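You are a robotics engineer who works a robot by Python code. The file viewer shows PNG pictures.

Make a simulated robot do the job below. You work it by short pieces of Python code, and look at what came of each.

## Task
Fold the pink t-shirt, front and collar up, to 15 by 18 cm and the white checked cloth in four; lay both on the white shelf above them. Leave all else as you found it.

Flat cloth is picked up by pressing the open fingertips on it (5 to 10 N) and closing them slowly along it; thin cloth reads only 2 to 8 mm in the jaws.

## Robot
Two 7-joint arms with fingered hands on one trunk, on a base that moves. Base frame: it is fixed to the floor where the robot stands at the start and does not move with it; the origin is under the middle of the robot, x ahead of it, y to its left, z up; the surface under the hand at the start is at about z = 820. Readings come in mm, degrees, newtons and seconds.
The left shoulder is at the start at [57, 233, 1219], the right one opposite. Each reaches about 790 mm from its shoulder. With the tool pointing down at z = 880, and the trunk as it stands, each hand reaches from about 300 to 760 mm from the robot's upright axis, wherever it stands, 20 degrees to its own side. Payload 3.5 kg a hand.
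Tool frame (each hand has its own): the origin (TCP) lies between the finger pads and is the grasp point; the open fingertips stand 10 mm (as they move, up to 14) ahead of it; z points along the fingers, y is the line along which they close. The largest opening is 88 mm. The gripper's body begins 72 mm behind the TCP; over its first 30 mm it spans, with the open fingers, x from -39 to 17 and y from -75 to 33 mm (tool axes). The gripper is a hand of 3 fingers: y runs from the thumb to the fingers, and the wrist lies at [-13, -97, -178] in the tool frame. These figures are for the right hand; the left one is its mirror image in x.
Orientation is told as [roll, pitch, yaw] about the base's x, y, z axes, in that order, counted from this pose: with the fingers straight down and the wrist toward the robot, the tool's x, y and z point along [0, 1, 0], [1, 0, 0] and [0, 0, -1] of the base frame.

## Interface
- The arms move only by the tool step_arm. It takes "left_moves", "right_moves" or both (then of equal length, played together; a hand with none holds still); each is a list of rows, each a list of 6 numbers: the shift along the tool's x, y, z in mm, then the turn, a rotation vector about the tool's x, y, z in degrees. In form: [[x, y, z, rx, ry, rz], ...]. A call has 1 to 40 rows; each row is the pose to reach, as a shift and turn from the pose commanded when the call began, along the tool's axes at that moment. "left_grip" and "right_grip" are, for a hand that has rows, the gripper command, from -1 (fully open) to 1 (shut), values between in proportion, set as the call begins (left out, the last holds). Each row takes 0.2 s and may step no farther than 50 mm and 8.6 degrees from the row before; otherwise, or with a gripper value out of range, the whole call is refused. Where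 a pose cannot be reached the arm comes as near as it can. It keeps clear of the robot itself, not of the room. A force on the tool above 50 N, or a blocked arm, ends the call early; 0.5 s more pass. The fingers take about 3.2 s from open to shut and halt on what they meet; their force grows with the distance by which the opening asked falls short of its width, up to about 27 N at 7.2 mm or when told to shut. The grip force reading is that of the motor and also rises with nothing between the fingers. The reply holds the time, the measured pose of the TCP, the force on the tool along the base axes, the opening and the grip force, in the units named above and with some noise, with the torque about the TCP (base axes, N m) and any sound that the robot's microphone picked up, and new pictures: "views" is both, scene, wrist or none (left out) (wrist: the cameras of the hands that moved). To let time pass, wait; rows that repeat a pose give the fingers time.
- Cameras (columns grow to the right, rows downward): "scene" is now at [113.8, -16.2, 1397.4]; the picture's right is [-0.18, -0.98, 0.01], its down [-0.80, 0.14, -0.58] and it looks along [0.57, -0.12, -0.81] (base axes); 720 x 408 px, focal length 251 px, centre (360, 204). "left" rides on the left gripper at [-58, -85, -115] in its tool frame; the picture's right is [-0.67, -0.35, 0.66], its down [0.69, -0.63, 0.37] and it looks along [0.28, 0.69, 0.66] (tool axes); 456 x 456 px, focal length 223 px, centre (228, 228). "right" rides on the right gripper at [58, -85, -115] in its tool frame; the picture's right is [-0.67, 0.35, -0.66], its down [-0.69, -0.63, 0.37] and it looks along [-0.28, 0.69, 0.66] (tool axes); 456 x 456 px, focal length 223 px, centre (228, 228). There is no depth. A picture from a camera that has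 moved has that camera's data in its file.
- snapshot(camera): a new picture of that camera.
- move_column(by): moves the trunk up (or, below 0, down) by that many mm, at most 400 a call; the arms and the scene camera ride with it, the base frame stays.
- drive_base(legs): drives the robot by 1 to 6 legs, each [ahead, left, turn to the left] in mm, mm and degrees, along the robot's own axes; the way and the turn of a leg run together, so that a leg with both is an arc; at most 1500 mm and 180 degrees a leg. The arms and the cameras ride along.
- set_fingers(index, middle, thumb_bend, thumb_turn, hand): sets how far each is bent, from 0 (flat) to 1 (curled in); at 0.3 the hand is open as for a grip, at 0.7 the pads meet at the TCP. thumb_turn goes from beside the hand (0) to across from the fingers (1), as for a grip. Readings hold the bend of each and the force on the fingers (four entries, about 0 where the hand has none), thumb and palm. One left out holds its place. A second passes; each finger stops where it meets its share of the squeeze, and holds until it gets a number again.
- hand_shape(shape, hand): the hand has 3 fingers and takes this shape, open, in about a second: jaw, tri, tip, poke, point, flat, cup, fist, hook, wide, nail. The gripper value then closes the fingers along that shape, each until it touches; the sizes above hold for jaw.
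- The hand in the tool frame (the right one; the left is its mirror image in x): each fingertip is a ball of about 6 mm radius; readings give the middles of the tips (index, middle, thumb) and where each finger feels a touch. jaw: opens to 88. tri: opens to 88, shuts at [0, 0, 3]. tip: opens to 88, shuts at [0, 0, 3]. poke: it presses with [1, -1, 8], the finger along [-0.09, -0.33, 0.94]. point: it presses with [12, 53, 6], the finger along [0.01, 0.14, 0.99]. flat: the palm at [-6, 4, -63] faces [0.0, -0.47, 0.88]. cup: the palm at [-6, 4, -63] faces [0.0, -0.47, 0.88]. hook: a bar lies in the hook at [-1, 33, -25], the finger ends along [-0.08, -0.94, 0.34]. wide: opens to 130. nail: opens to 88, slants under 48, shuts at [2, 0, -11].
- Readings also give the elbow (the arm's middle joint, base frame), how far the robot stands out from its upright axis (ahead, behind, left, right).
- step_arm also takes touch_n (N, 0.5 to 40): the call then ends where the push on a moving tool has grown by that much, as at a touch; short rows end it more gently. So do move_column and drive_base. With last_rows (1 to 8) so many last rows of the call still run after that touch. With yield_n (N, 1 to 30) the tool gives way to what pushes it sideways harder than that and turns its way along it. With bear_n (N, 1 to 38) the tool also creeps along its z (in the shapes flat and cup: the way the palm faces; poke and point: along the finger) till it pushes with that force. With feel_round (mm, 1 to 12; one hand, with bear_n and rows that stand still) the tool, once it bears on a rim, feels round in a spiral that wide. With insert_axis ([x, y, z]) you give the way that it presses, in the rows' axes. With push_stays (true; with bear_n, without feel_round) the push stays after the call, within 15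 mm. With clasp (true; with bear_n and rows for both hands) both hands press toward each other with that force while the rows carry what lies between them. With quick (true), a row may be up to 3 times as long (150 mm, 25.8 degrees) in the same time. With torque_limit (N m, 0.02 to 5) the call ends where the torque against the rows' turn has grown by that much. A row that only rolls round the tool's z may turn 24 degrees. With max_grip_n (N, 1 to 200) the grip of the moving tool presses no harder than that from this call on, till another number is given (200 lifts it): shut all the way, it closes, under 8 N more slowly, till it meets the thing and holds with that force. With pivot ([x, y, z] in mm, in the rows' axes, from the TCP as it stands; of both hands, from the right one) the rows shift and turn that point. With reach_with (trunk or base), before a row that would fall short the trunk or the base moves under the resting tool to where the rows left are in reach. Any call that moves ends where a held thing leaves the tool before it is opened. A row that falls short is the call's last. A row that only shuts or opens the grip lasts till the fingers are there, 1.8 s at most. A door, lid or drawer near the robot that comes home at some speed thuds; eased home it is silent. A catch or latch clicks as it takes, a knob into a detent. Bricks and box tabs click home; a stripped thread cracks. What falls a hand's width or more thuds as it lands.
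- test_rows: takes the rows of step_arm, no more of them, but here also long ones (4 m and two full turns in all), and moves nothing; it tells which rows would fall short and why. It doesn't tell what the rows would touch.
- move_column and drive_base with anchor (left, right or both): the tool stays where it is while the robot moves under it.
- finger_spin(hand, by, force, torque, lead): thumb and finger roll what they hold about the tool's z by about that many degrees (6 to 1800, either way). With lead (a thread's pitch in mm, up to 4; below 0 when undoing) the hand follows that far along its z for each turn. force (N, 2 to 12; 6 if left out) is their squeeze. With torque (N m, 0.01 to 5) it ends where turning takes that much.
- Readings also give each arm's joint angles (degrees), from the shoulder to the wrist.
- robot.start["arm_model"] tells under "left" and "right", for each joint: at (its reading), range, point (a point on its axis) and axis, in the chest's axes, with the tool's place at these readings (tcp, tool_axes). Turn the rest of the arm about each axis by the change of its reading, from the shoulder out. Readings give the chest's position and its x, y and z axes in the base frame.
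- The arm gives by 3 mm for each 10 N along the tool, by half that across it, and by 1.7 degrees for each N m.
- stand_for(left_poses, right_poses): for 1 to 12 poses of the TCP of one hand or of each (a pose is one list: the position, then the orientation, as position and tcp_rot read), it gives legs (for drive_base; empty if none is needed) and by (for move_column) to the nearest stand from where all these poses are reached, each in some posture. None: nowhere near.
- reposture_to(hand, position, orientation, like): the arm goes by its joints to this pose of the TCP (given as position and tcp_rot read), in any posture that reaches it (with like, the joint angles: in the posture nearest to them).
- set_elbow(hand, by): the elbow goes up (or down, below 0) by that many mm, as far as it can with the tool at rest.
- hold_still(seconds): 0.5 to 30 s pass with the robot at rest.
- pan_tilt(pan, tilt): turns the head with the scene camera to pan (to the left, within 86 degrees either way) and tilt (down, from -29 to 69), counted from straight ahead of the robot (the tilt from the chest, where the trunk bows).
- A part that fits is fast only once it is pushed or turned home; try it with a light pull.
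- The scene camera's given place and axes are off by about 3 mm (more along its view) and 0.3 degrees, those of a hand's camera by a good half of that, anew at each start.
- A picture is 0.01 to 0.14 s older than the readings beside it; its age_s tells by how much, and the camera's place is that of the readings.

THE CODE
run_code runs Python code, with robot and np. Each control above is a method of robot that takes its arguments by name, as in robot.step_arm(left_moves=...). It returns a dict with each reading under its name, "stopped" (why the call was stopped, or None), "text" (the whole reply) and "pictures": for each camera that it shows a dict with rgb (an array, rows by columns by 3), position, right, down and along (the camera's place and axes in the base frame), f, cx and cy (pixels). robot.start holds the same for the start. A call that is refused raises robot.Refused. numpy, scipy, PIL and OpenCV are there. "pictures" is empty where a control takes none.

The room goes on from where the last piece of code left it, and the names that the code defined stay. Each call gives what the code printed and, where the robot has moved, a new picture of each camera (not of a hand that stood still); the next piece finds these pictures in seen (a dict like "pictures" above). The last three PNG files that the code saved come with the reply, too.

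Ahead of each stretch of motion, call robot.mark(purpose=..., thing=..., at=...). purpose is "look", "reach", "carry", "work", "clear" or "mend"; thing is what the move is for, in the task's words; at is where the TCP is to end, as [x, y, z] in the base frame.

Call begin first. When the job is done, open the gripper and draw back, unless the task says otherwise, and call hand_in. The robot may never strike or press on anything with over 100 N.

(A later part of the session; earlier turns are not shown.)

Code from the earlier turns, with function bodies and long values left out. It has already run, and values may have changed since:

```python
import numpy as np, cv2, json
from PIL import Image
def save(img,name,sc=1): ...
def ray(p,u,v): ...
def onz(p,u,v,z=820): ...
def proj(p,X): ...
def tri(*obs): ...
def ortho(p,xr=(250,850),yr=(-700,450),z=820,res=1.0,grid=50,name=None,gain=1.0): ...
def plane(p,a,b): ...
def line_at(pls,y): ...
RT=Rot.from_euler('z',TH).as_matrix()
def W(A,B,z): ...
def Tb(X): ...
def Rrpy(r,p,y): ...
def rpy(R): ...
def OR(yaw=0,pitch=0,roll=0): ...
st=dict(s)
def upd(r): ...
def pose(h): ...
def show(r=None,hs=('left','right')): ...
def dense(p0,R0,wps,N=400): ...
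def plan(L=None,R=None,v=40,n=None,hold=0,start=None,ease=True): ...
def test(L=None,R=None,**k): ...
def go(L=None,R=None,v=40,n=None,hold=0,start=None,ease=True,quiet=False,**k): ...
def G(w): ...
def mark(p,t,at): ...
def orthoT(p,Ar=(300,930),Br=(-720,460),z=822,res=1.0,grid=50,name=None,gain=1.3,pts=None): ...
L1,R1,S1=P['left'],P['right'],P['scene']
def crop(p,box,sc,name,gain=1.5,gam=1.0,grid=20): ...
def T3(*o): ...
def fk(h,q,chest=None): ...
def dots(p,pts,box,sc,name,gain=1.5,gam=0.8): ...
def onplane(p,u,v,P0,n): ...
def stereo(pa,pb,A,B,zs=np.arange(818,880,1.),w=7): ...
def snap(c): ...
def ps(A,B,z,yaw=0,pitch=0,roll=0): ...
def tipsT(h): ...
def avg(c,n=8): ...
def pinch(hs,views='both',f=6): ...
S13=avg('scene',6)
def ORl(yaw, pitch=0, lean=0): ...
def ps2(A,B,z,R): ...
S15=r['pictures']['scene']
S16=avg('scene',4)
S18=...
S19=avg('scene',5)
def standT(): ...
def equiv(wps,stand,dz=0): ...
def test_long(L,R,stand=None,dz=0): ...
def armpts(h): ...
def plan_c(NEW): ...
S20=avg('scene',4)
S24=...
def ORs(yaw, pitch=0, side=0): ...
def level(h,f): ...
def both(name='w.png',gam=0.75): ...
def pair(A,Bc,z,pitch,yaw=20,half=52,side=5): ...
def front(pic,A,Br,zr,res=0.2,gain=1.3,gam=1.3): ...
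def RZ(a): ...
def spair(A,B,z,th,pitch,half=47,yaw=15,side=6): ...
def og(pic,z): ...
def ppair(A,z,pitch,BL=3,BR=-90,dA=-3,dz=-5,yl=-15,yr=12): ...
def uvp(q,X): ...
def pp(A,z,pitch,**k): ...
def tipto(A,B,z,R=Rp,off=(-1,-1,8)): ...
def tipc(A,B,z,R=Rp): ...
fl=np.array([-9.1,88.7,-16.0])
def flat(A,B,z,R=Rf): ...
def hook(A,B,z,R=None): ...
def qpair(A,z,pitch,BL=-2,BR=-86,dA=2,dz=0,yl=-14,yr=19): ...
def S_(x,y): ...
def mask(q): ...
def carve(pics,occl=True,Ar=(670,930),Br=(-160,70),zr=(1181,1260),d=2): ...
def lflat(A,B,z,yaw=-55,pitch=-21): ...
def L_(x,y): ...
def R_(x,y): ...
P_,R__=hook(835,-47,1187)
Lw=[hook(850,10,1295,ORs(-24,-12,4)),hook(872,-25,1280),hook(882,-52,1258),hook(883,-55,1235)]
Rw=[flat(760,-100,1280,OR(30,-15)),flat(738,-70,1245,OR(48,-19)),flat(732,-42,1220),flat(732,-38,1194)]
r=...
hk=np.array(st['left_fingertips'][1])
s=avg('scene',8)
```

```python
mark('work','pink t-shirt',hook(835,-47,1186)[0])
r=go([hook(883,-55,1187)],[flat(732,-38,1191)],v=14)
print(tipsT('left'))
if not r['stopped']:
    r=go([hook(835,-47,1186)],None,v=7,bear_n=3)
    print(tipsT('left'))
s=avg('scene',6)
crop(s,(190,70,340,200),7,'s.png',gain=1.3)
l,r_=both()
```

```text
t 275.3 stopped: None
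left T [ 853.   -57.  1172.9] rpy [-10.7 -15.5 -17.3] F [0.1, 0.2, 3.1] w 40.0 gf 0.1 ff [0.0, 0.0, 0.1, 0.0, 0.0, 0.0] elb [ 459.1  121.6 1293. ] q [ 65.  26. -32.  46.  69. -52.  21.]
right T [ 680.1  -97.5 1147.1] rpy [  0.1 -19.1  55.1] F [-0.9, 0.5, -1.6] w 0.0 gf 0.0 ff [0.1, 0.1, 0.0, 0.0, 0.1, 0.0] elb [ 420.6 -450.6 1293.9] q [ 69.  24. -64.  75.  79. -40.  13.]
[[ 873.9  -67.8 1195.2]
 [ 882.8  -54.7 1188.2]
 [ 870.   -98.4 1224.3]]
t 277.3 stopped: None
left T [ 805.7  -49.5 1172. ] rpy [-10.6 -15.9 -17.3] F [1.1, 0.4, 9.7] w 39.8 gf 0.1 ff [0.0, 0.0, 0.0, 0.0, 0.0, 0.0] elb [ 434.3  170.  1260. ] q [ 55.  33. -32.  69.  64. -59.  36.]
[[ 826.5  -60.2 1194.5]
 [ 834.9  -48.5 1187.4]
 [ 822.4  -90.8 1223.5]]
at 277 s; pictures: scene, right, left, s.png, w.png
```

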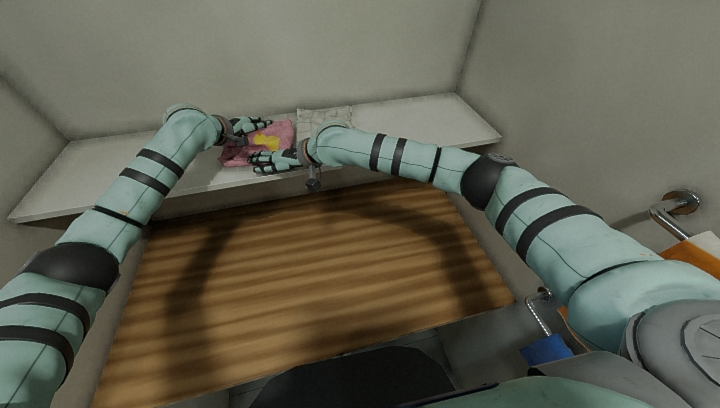

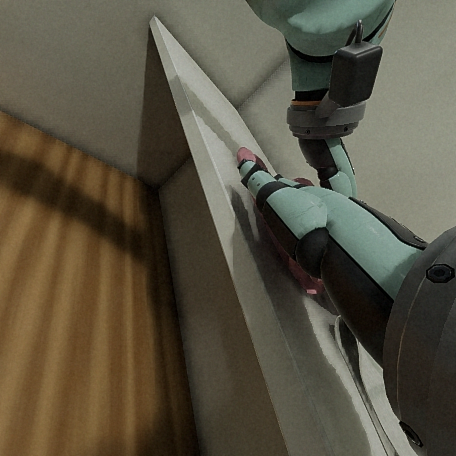

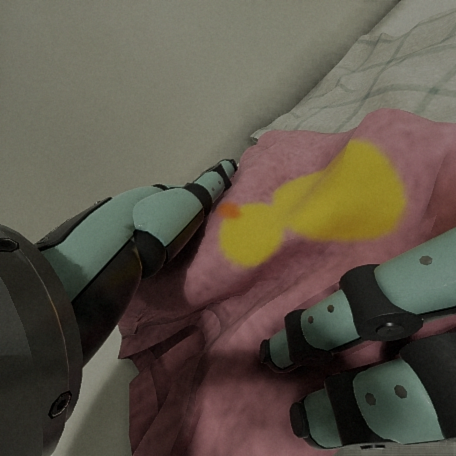

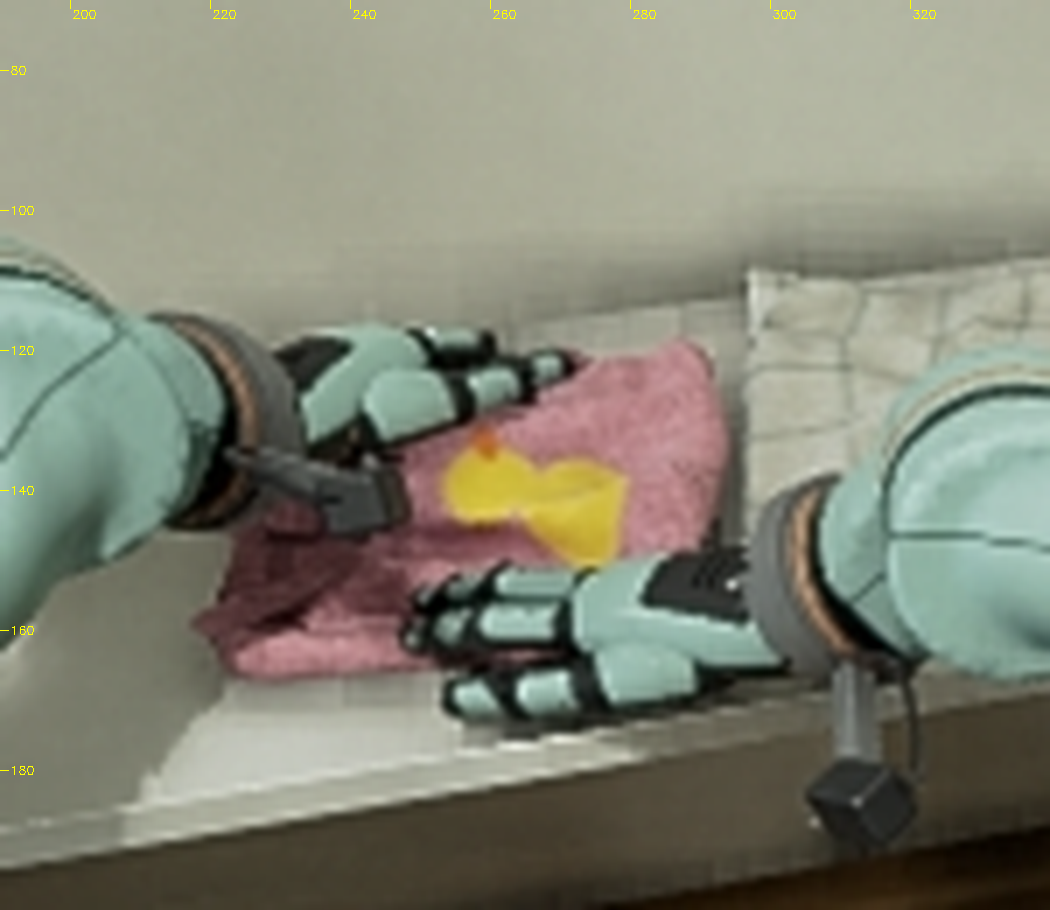

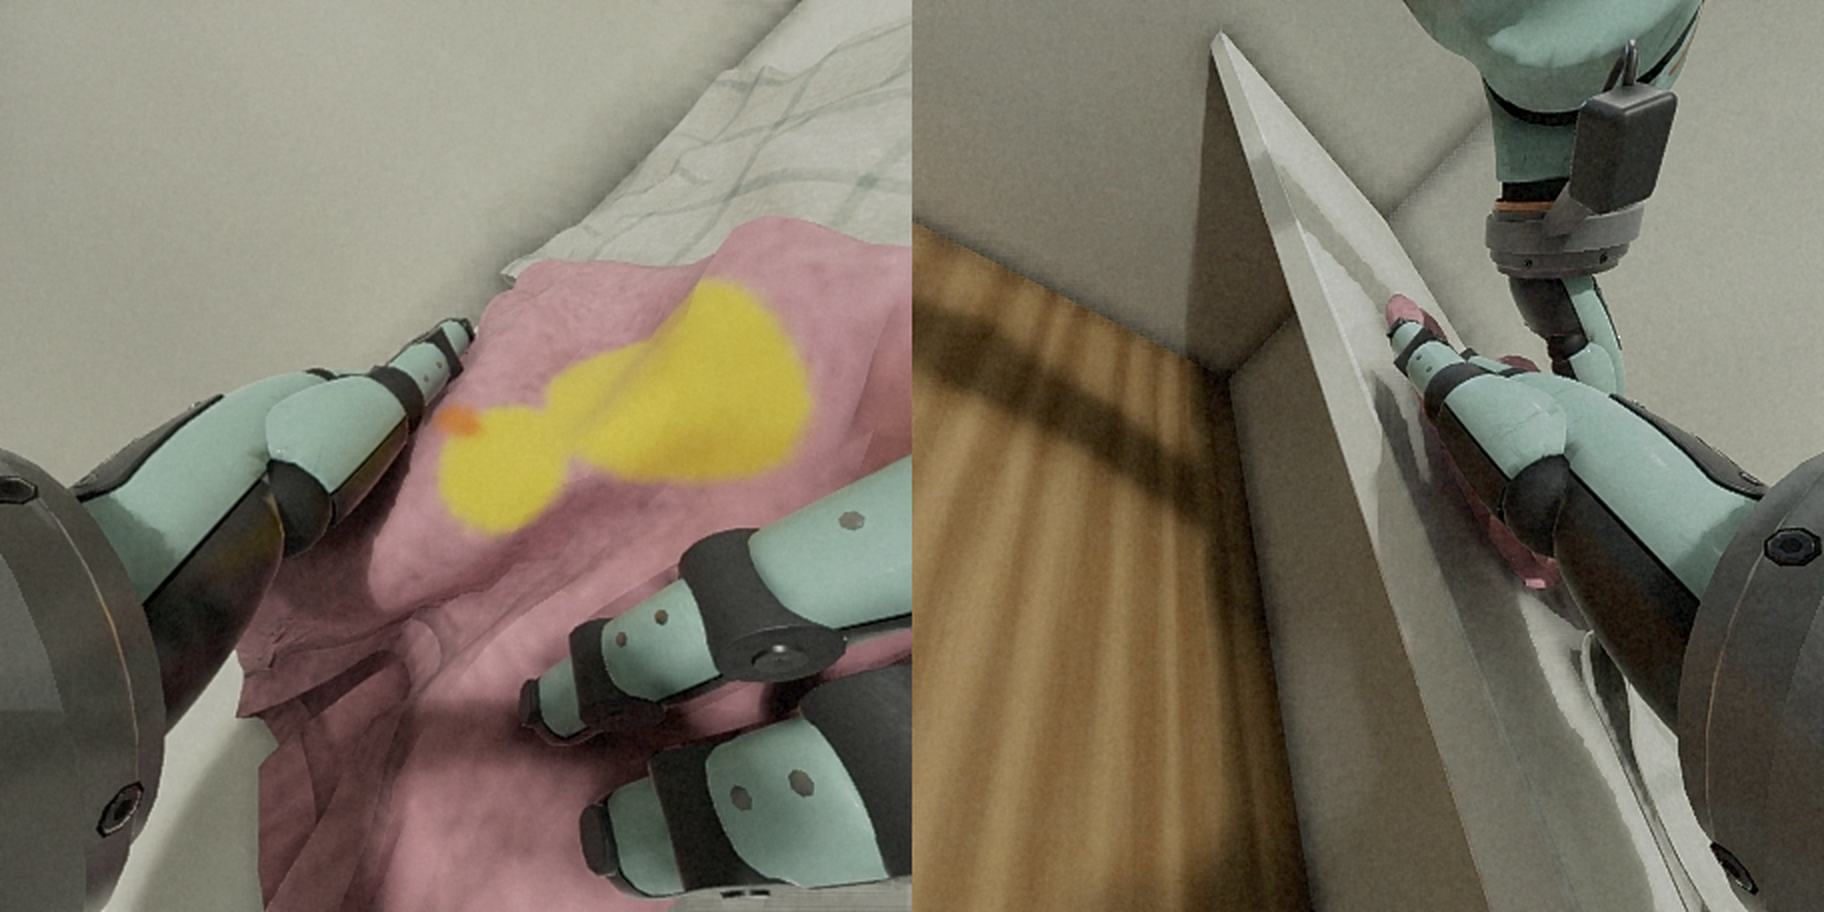

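```python
mark('clear','pink t-shirt',hook(868,-20,1278)[0])
r=go([hook(838,-47,1195),hook(858,-50,1218),hook(872,-48,1245),hook(872,-30,1275)],None,v=18)
s=avg('scene',6)
crop(s,(190,70,340,200),7,'s.png',gain=1.3)
l1=avg('left',6)
crop(l1,(100,100,456,456),3,'l.png',gain=1.5)
```

```text
t 279.1 stopped: None
left T [ 842.3  -32.  1256.5] rpy [-11.1 -15.2 -17.3] F [-0.1, 0.4, 1.2] w 40.0 gf 0.1 ff [0.0, 0.1, 0.0, 0.0, 0.1, 0.0] elb [ 460.8  150.  1321. ] q [ 68.  33. -29.  55.  75. -66.  28.]
at 279 s; pictures: scene, left, s.png, l.png
```

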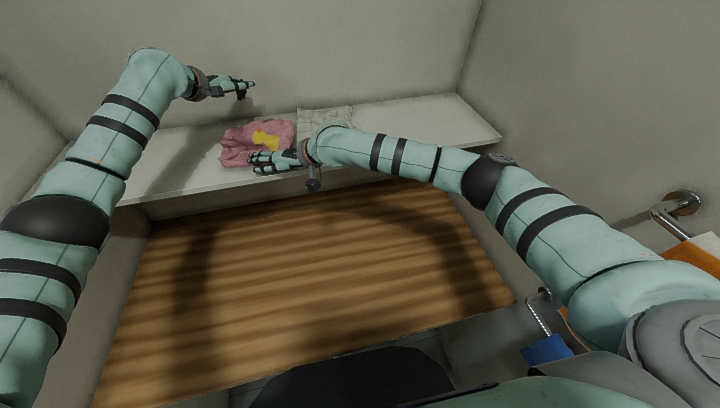

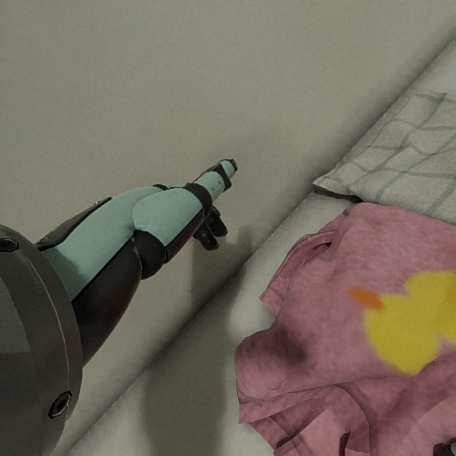

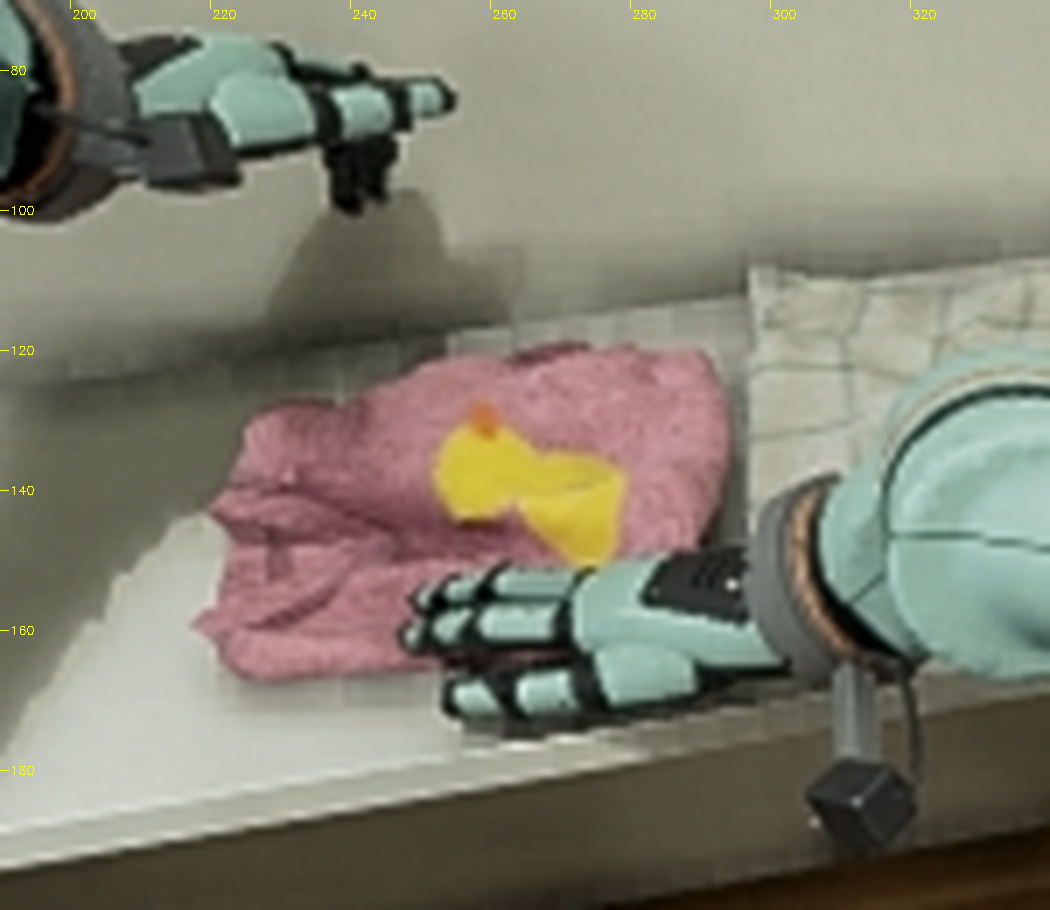

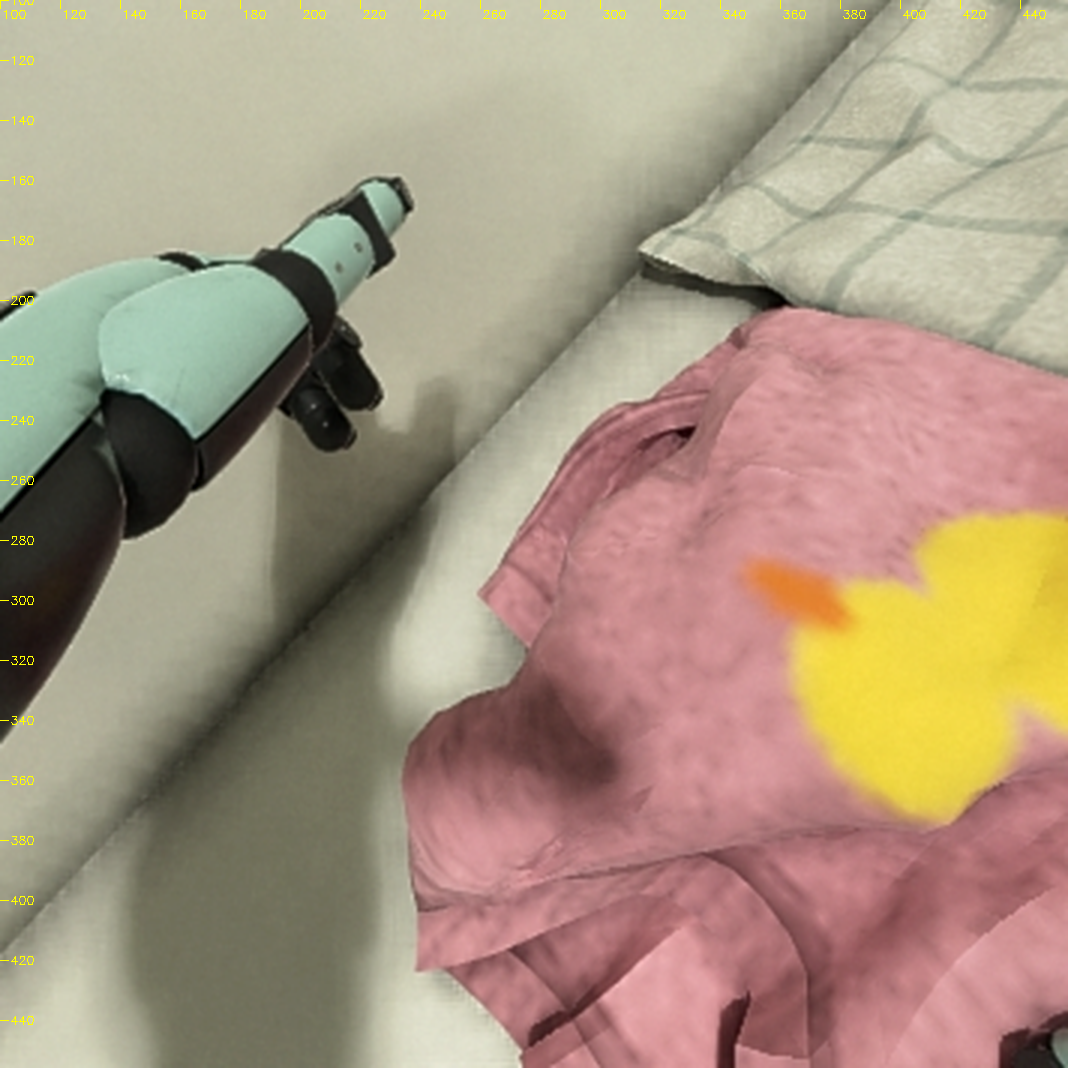

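```python
print('hem corner', [np.round(Tb(onz(l1,260,298,z)),0) for z in (1185,1195,1205)])
for u,v in [(283,258),(300,237),(322,230),(345,209),(362,203),(234,360),(245,338),(239,423),(288,283),(278,315)]:
    print((u,v),[np.round(Tb(onz(l1,u,v,z)),0)[:2] for z in (1190,1205,1220)])
print('beak',T3((l1,367,298),(s,259.3,130)))
print('far collar tip',T3((l1,239,423),(s,220,143)))
print('right corner',T3((l1,362,203),(s,290,120)))
print('shoulder',T3((l1,236,352),(s,226,129)))
a=orthoT(s,(660,940),(-180,90),z=1200,res=0.35,gain=1.3,grid=50,name=None)
b=orthoT(l1,(660,940),(-180,90),z=1200,res=0.35,gain=1.6,grid=50,name=None)
Image.fromarray(np.hstack([a,b])).save('o.png')
```

```text
hem corner [array([ 876.,  -28., 1185.]), array([ 867.,  -28., 1195.]), array([ 858.,  -28., 1205.])]
(283, 258) [array([884., -73.]), array([869., -69.]), array([854., -65.])]
(300, 237) [array([ 886., -101.]), array([871., -95.]), array([856., -89.])]
(322, 230) [array([ 870., -118.]), array([ 857., -110.]), array([ 843., -102.])]
(345, 209) [array([ 866., -148.]), array([ 853., -137.]), array([ 840., -127.])]
(362, 203) [array([ 856., -159.]), array([ 844., -147.]), array([ 832., -136.])]
(234, 360) [array([848.,  23.]), array([837.,  18.]), array([825.,  13.])]
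(245, 338) [array([854.,   5.]), array([842.,   2.]), array([830.,  -2.])]
(239, 423) [array([812.,  42.]), array([804.,  35.]), array([796.,  28.])]
(288, 283) [array([859., -55.]), array([846., -53.]), array([834., -51.])]
(278, 315) [array([845., -29.]), array([834., -29.]), array([822., -29.])]
beak (array([ 781.6,  -68.6, 1229.8]), [0.4, 0.4])
far collar tip (array([ 812.1,   41.1, 1190.5]), [0.3, 0.3])
right corner (array([ 839.9, -143.6, 1211.2]), [1.1, 1.1])
shoulder (array([ 830.6,   13.8, 1216.4]), [3.7, 3.7])
at 279 s; pictures: o.png
```

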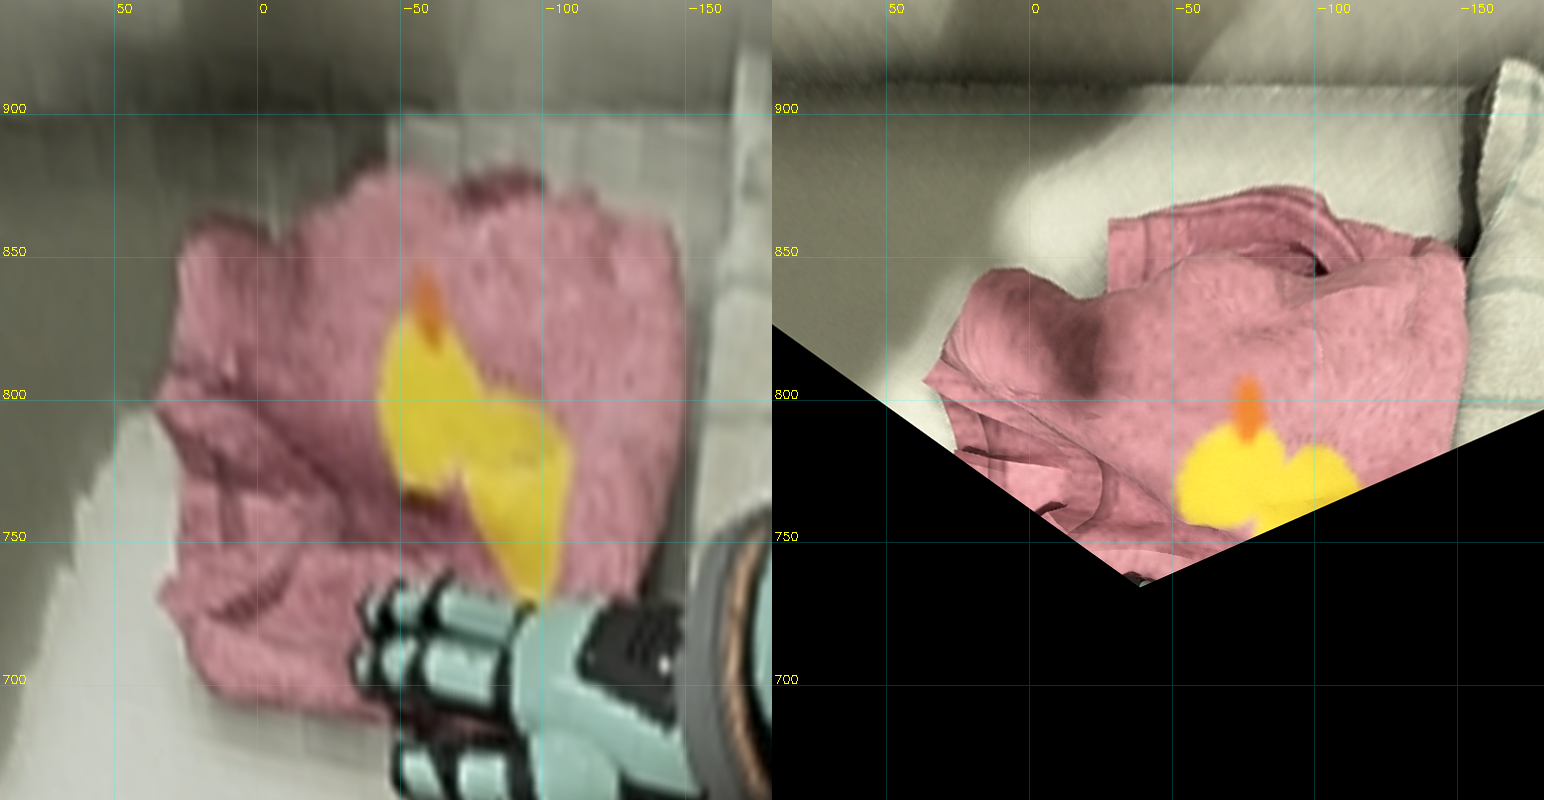

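```python
print(test([hook(824,4,1245),hook(820,6,1191),hook(838,8,1190)],None,v=20)['text'][:300])
mark('reach','pink t-shirt',hook(822,5,1240)[0])
r=go([hook(840,-8,1262),hook(822,5,1240)],None,v=22)
l2=avg('left',8)
crop(l2,(100,100,456,456),3,'l.png',gain=1.5)
```

```text
every row is in reach
left fingertips at the last pose, as now bent (base frame): [[823.0, -100.0, 1196.0], [834.0, -89.0, 1189.0], [816.0, -129.0, 1226.0]]
every row is in reach
left fingertips at the last pose, as now bent (base frame): [[823.0, -100.0, 1196.0], [834.0, -89.0, 1189.0], [816.0, -129.0, 1226.0]]
t 280.5 stopped: None
left T [ 791.9    3.6 1224.3] rpy [-10.5 -15.4 -17.8] F [-0.8, 1.1, 1.3] w 40.0 gf 0.0 ff [0.0, 0.1, 0.0, 0.0, 0.0, 0.0] elb [ 425.5  211.3 1279. ] q [ 55.  42. -28.  76.  74. -68.  35.]
at 280 s; pictures: scene, left, l.png
```

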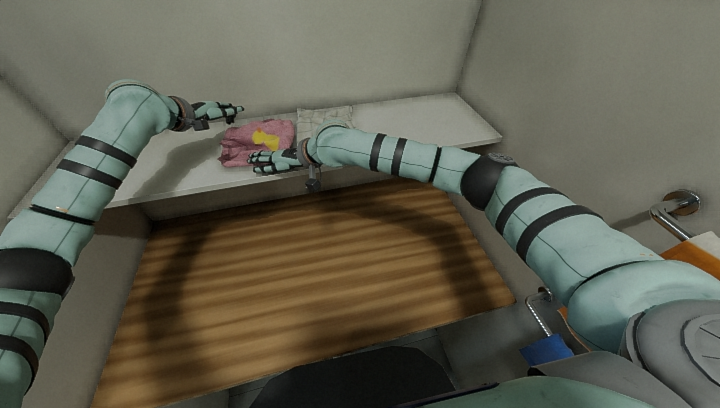

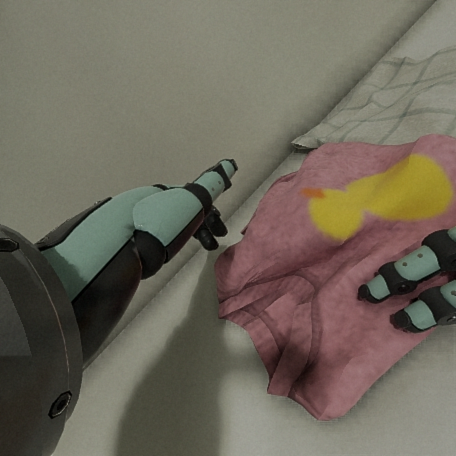

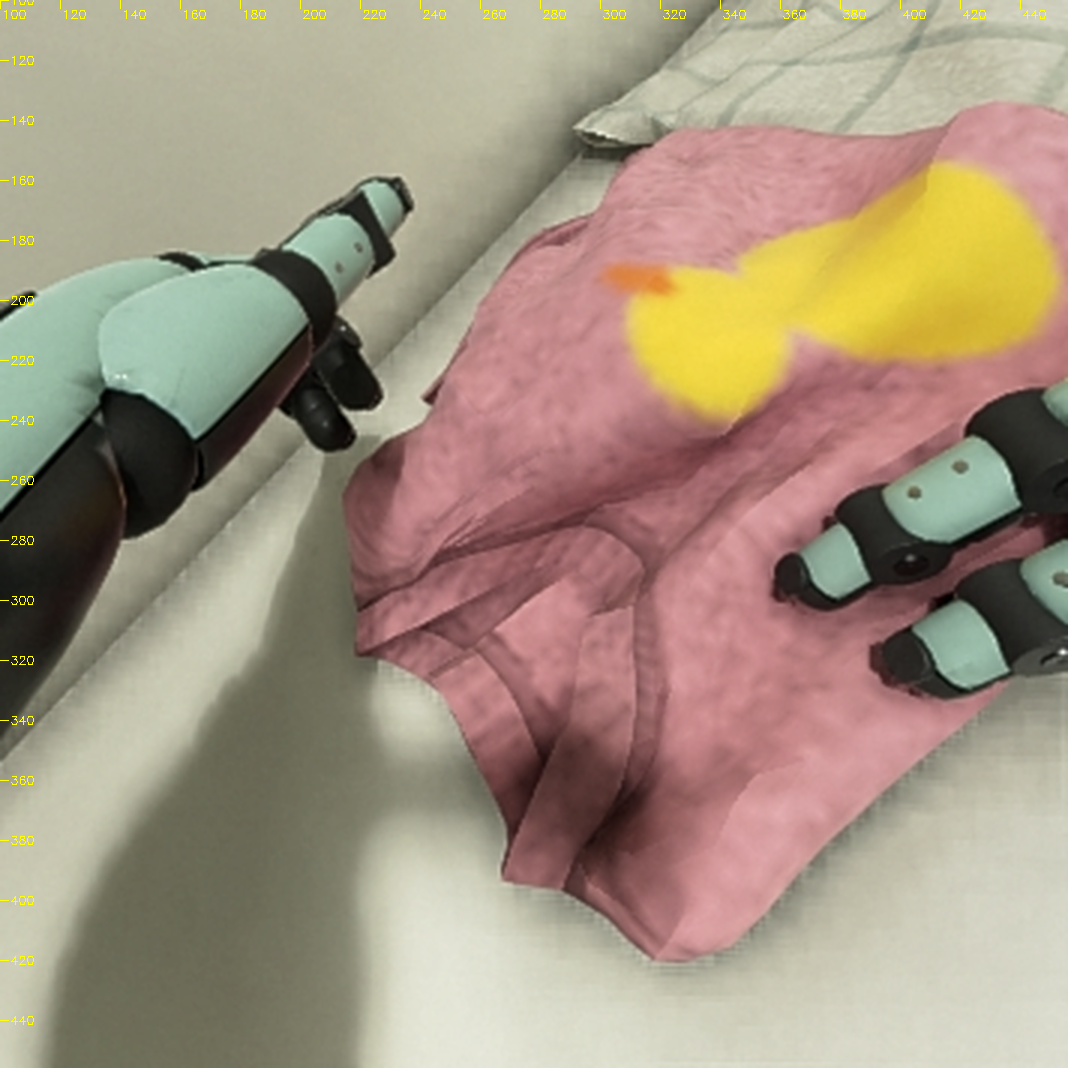

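```python
from scipy import ndimage as ndi
def samp(p,Ag,Bg,z):
    X=np.stack([Ag,Bg,np.full_like(Ag,z)],-1)@RT.T-np.array(p['position'])
    d=X@np.array(p['along']);u=p['cx']+p['f']*(X@np.array(p['right']))/d;v=p['cy']+p['f']*(X@np.array(p['down']))/d
    im=p['rgb'].astype(np.float32)
    o=cv2.remap(im,(u-0.5).astype(np.float32),(v-0.5).astype(np.float32),cv2.INTER_CUBIC,borderValue=0)
    ok=(u>1)&(v>1)&(u<im.shape[1]-1)&(v<im.shape[0]-1)
    return o,ok
def sweep(p,q,Ar=(690,900),Br=(-170,60),res=0.7,zs=np.arange(1176,1245,1.0),sig=6):
    Ag,Bg=np.meshgrid(np.arange(Ar[1],Ar[0],-res),np.arange(Br[1],Br[0],-res),indexing='ij')
    C=[];I=[]
    for z in zs:
        a,oa=samp(p,Ag,Bg,z);b,ob=samp(q,Ag,Bg,z)
        ga=np.log(a.mean(-1).clip(5));gb=np.log(b.mean(-1).clip(5))
        ga=ndi.gaussian_filter(ga,0.8)-ndi.gaussian_filter(ga,4);gb=ndi.gaussian_filter(gb,0.8)-ndi.gaussian_filter(gb,4)
        ga=np.tanh(ga/0.02);gb=np.tanh(gb/0.02)
        c=ndi.gaussian_filter(ga*gb,sig)/np.sqrt(ndi.gaussian_filter(ga*ga,sig)*ndi.gaussian_filter(gb*gb,sig)+1e-6)
        c[~(oa&ob)]=-1;C.append(c);I.append(a)
    C=np.array(C);k=C.argmax(0);return Ag,Bg,zs[k],C.max(0),np.take_along_axis(np.array(I),k[None,...,None],0)[0]
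Ag,Bg,H,Cc,I=sweep(l1,l2)
print('   ',*['%4d'%b for b in range(40,-160,-10)])
for a in range(880,730,-10):
    i=int((900-a)/0.7)
    print(a,*[('%4d'%(H[i,int((60-b)/0.7)]-1180) if Cc[i,int((60-b)/0.7)]>0.45 else '   .') for b in range(40,-160,-10)])
hm=cv2.applyColorMap(((H-1176)/70*255).astype(np.uint8),cv2.COLORMAP_JET)[...,::-1].copy();hm[Cc<0.45]=0
Image.fromarray(np.hstack([hm,(I*1.5).clip(0,255).astype(np.uint8)])).resize((hm.shape[1]*4,hm.shape[0]*2)).save('h.png')
```

```text
40   30   20   10    0  -10  -20  -30  -40  -50  -60  -70  -80  -90 -100 -110 -120 -130 -140 -150
880    .    .    .   10    .   15    6   10   11   13   16    .    .    .    .    .   16    .   17    .
870    .    .    .   17    .   20   12   12   12   13   62   23   24   25   25    .    .    .    .   13
860   52    .   53   24    .   26   19   12    .   63    .    .   38    .   26    .    .   55   19    .
850   55    .   28   30    .   32   26   52   57   64    .    .    .    .    .    .    .    .    .   36
840    .   28    0   35    .   36   32   58    3    .   30    .    .    .    .    .    .   49   29    .
830   33   34   35   37   36   36   46    .    .   56   54   11   11   64    .    .    .   32   52   52
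820   34   38   22   40    .    .   56   47    3    .   49   49    .    .    .    .   35   32    .   22
810   38   42   23   27    .    .   62   47   49   50   50   48   48    .   46   58    .   32   62    .
800    1   43    7    .   36   40    .   46   49   51   50   48   49   49   44   41    .   30    .    .
790    .   44    .    5    4   31   33   44   46   49   50   50   48   45   43   34   29   28    .    .
780    .    .   36    8    6    3    5   41   44   48   49   48   46   36    .   28   28    .    .    .
770    .    .    .   57   12    .    5    6   12   44   47   45   37   33   -3    .    .    .    .    .
760    .    .    .    .   58   57    .   13   13   36   26   27   41   38    .    .    .    .    .    .
750    .    .    .    .    .    .    .   15   15    .    .    .    .    .    .    .    .    .    .    .
740    .    .    .    .    .    .    .    .   18    .    .    .    .    .    .    .    .    .    .    .
at 280 s; pictures: h.png
```

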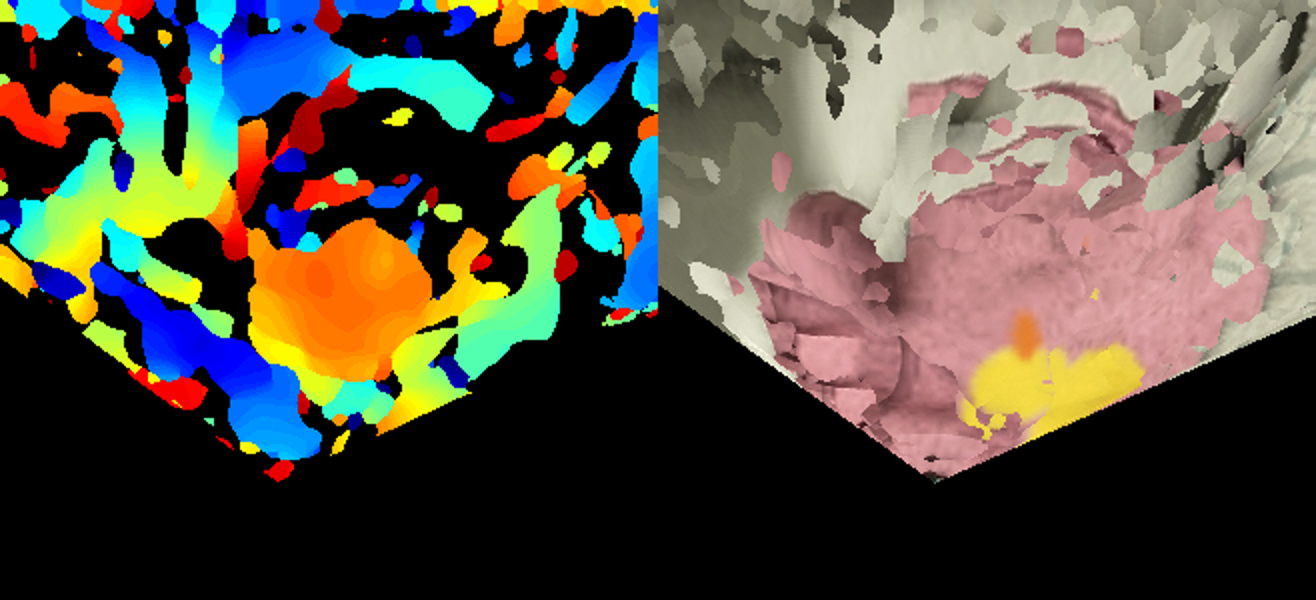

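```python
import os, glob
G_=globals()
L_=[]
for k,v in list(G_.items()):
    if isinstance(v,dict) and 'rgb' in v and 'position' in v:
        L_.append((k,v['rgb'].shape[:2],np.round(Tb(np.array(v['position']))).tolist()))
for x in L_: print(x)
print([(os.path.basename(f)) for f in sorted(glob.glob('*.png'),key=os.path.getmtime)])
```

```text
('s', (408, 720), [198.0, -172.0, 1579.0])
('p', (408, 720), [198.0, -172.0, 1580.0])
('S0', (408, 720), [115.0, -3.0, 1397.0])
('R0', (456, 456), [312.0, -347.0, 1145.0])
('L0', (456, 456), [389.0, -80.0, 1178.0])
('L1', (456, 456), [401.0, 191.0, 1066.0])
('R1', (456, 456), [407.0, -51.0, 1067.0])
('S1', (408, 720), [116.0, -0.0, 1397.0])
('R2', (456, 456), [386.0, -24.0, 886.0])
('S2', (408, 720), [116.0, -0.0, 1397.0])
('L2', (456, 456), [401.0, 191.0, 1066.0])
('R3', (456, 456), [373.0, -122.0, 875.0])
('L3', (456, 456), [401.0, 191.0, 1066.0])
('S3', (408, 720), [115.0, -0.0, 1397.0])
('R4', (456, 456), [378.0, -179.0, 879.0])
('S4', (408, 720), [115.0, -1.0, 1397.0])
('S4a', (408, 720), [115.0, -1.0, 1397.0])
('L4', (456, 456), [401.0, 191.0, 1066.0])
('L5', (456, 456), [422.0, 202.0, 967.0])
('R5', (456, 456), [349.0, 51.0, 967.0])
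('S5', (408, 720), [115.0, 0.0, 1398.0])
('L6', (456, 456), [301.0, 85.0, 1278.0])
('R6', (456, 456), [301.0, -95.0, 1237.0])
('S6', (408, 720), [115.0, -1.0, 1396.0])
('Ra', (456, 456), [301.0, -95.0, 1237.0])
('L7', (456, 456), [579.0, 101.0, 936.0])
('R7', (456, 456), [549.0, -105.0, 917.0])
('S7', (408, 720), [117.0, -1.0, 1398.0])
('L8', (456, 456), [406.0, 58.0, 889.0])
('R8', (456, 456), [487.0, -123.0, 878.0])
('S8', (408, 720), [115.0, -1.0, 1397.0])
('L9', (456, 456), [346.0, 89.0, 1014.0])
('R9', (456, 456), [402.0, -264.0, 973.0])
('S9', (408, 720), [115.0, -2.0, 1397.0])
('L10', (456, 456), [284.0, 51.0, 937.0])
('R10', (456, 456), [402.0, -312.0, 877.0])
('S10', (408, 720), [115.0, -2.0, 1397.0])
('L11', (456, 456), [366.0, -14.0, 947.0])
('R11', (456, 456), [398.0, -89.0, 946.0])
('L12', (456, 456), [491.0, 11.0, 996.0])
('R12', (456, 456), [481.0, -48.0, 982.0])
('L13', (456, 456), [355.0, 113.0, 1028.0])
('R13', (456, 456), [504.0, -288.0, 987.0])
('S13', (408, 720), [116.0, -1.0, 1397.0])
('L14', (456, 456), [406.0, -33.0, 971.0])
('R14', (456, 456), [504.0, -287.0, 987.0])
('L15', (456, 456), [534.0, 3.0, 995.0])
('S15', (408, 720), [117.0, -2.0, 1397.0])
('S16', (408, 720), [225.0, -73.0, 1398.0])
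('L16', (456, 456), [453.0, -47.0, 1016.0])
('R16', (456, 456), [613.0, -358.0, 987.0])
('L17', (456, 456), [440.0, -107.0, 927.0])
('R17', (456, 456), [612.0, -241.0, 948.0])
('L18', (456, 456), [385.0, 177.0, 883.0])
('R18', (456, 456), [531.0, 27.0, 986.0])
('S18', (408, 720), [224.0, -69.0, 1398.0])
('L19', (456, 456), [358.0, 198.0, 993.0])
('R19', (456, 456), [535.0, 7.0, 1055.0])
('S19', (408, 720), [224.0, -69.0, 1398.0])
('S20', (408, 720), [239.0, -178.0, 1399.0])
('L20', (456, 456), [326.0, -110.0, 1023.0])
('R20', (456, 456), [599.0, -331.0, 983.0])
('L21', (456, 456), [306.0, -211.0, 967.0])
('R21', (456, 456), [630.0, -305.0, 960.0])
('S21', (408, 720), [240.0, -177.0, 1399.0])
('S22', (408, 720), [240.0, -177.0, 1399.0])
('L23', (456, 456), [354.0, -303.0, 945.0])
('R23', (456, 456), [636.0, -481.0, 934.0])
('L24', (456, 456), [333.0, -237.0, 1098.0])
('R24', (456, 456), [595.0, -411.0, 1031.0])
('S24', (408, 720), [240.0, -177.0, 1398.0])
('L25', (456, 456), [326.0, 15.0, 883.0])
('R25', (456, 456), [609.0, -152.0, 940.0])
('S25', (408, 720), [239.0, -174.0, 1400.0])
('L26', (456, 456), [416.0, -94.0, 1006.0])
('R26', (456, 456), [425.0, -274.0, 993.0])
('S26', (408, 720), [239.0, -176.0, 1399.0])
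('L27', (456, 456), [458.0, -126.0, 949.0])
('R27', (456, 456), [461.0, -191.0, 948.0])
('l', (456, 456), [684.0, -50.0, 1268.0])
('r_', (456, 456), [565.0, -161.0, 1228.0])
('q', (408, 720), [197.0, -171.0, 1579.0])
('_', (408, 720), [196.0, -171.0, 1580.0])
('l1', (456, 456), [722.0, -32.0, 1354.0])
('l2', (456, 456), [671.0, 4.0, 1321.0])
['a.png', 'b.png', 'o2.png', 'o3.png', 'h2.png', 'f.png', 'r.png', 'c.png', 'w.png', 's.png', 'o.png', 'l.png', 'h.png']
at 280 s; pictures: none, as the robot has not moved
```

```python
ims=[orthoT(P,(300,930),(-720,460),z=825,res=1.6,grid=100,gain=1.3) for P in (S1,S13,S15,S16,S18,S19,S20,S24)]
Image.fromarray(np.vstack([np.hstack(ims[i:i+2]) for i in range(0,8,2)])).save('rev.png')
```

```text
at 280 s; pictures: rev.png
```

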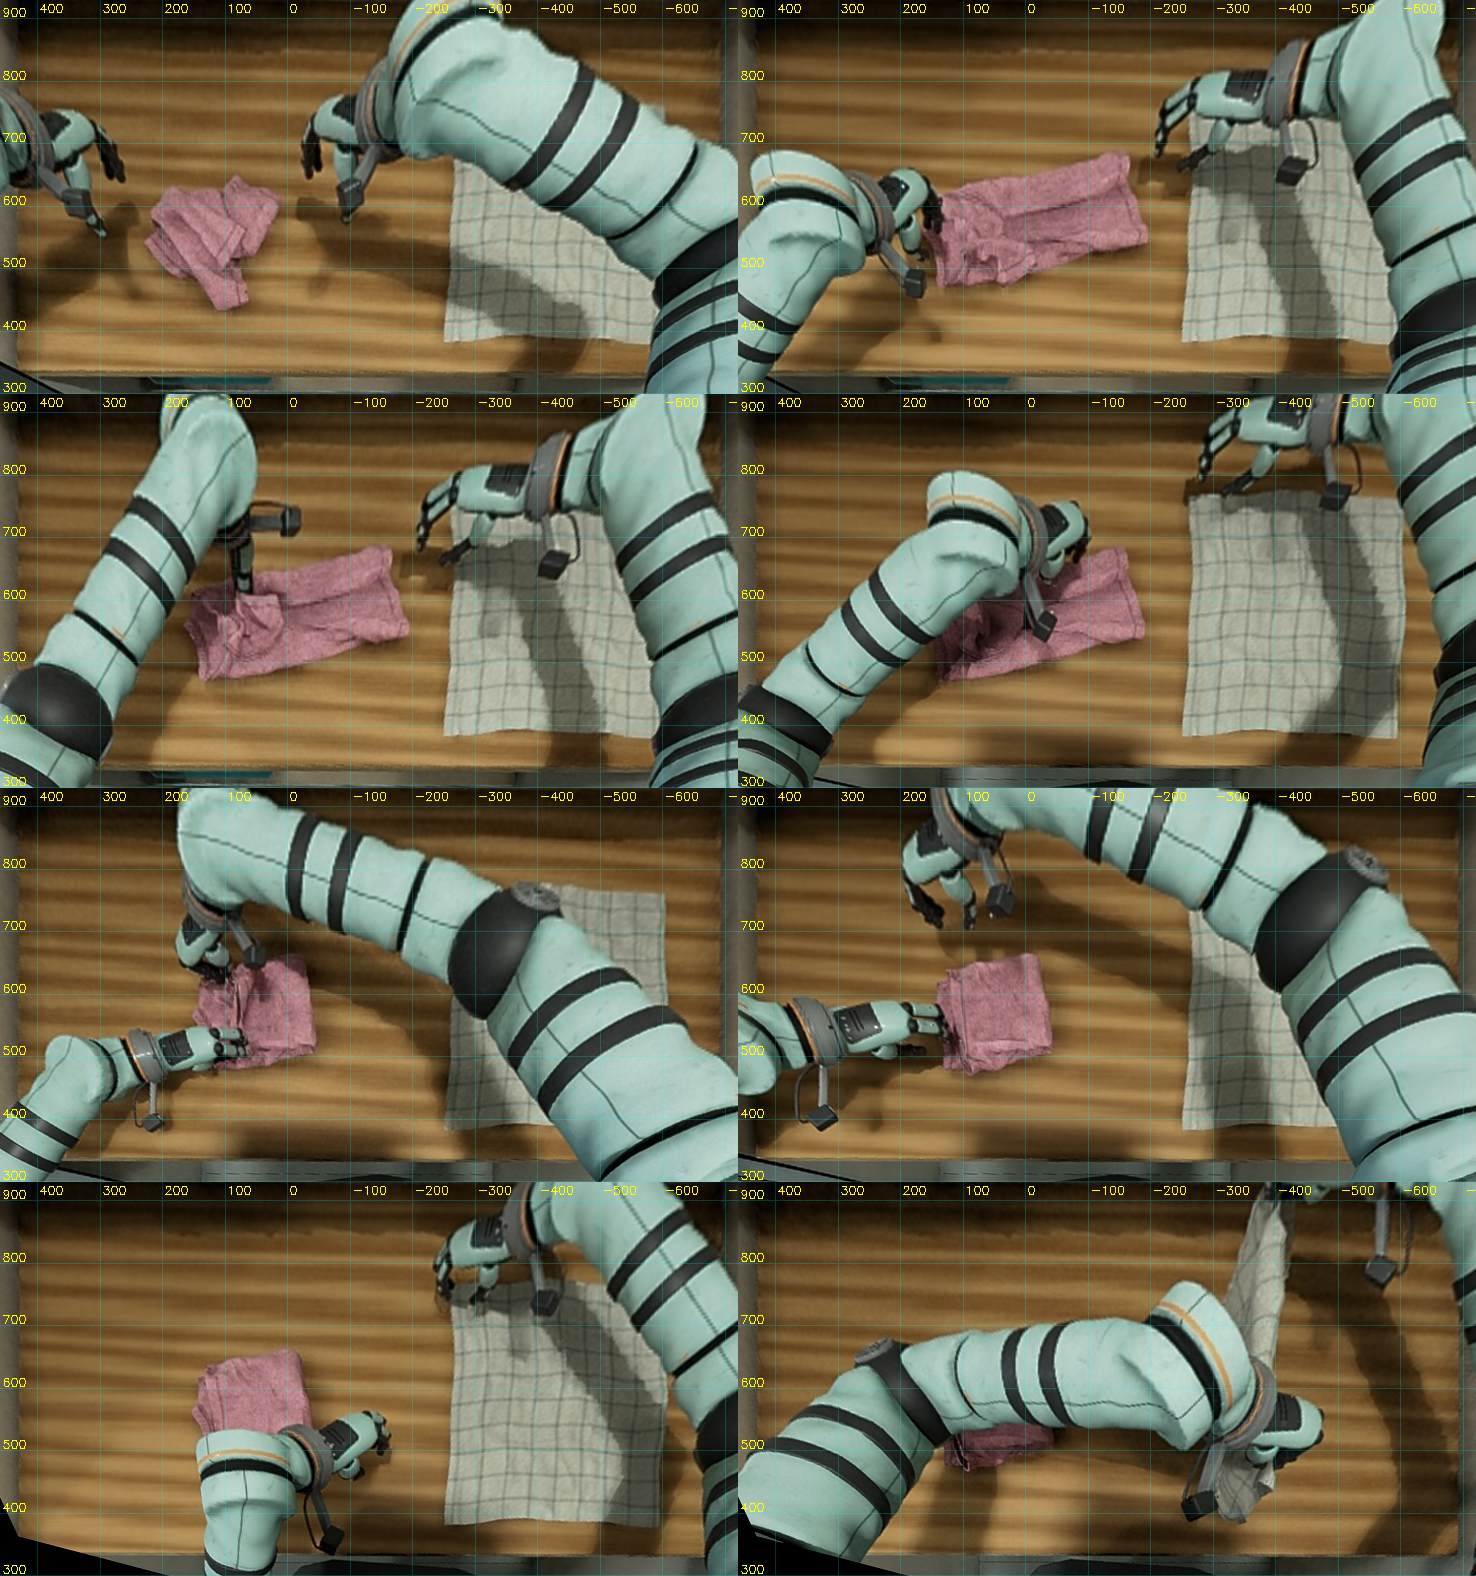

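```python
mark('work','pink t-shirt',hook(839,7,1189)[0])
r=go([hook(817,4,1215),hook(820,5,1192),hook(828,6,1189),hook(839,7,1189)],None,v=11)
print(tipsT('left'))
s=avg('scene',6)
crop(s,(190,70,340,200),7,'s.png',gain=1.3)
l3=avg('left',6)
crop(l3,(100,60,456,416),3,'l.png',gain=1.5)
```

```text
t 282.5 stopped: None
left T [ 809.8    4.6 1174.2] rpy [-10.5 -15.9 -17.4] F [-0.5, 1.2, 2.2] w 39.8 gf 0.1 ff [0.0, 0.0, 0.0, 0.1, 0.0, 0.0] elb [ 425.3  196.2 1262. ] q [ 53.  38. -28.  68.  70. -59.  28.]
[[ 830.6   -6.2 1196.7]
 [ 839.6    6.2 1189.8]
 [ 826.4  -36.8 1225.7]]
at 282 s; pictures: scene, left, s.png, l.png
```

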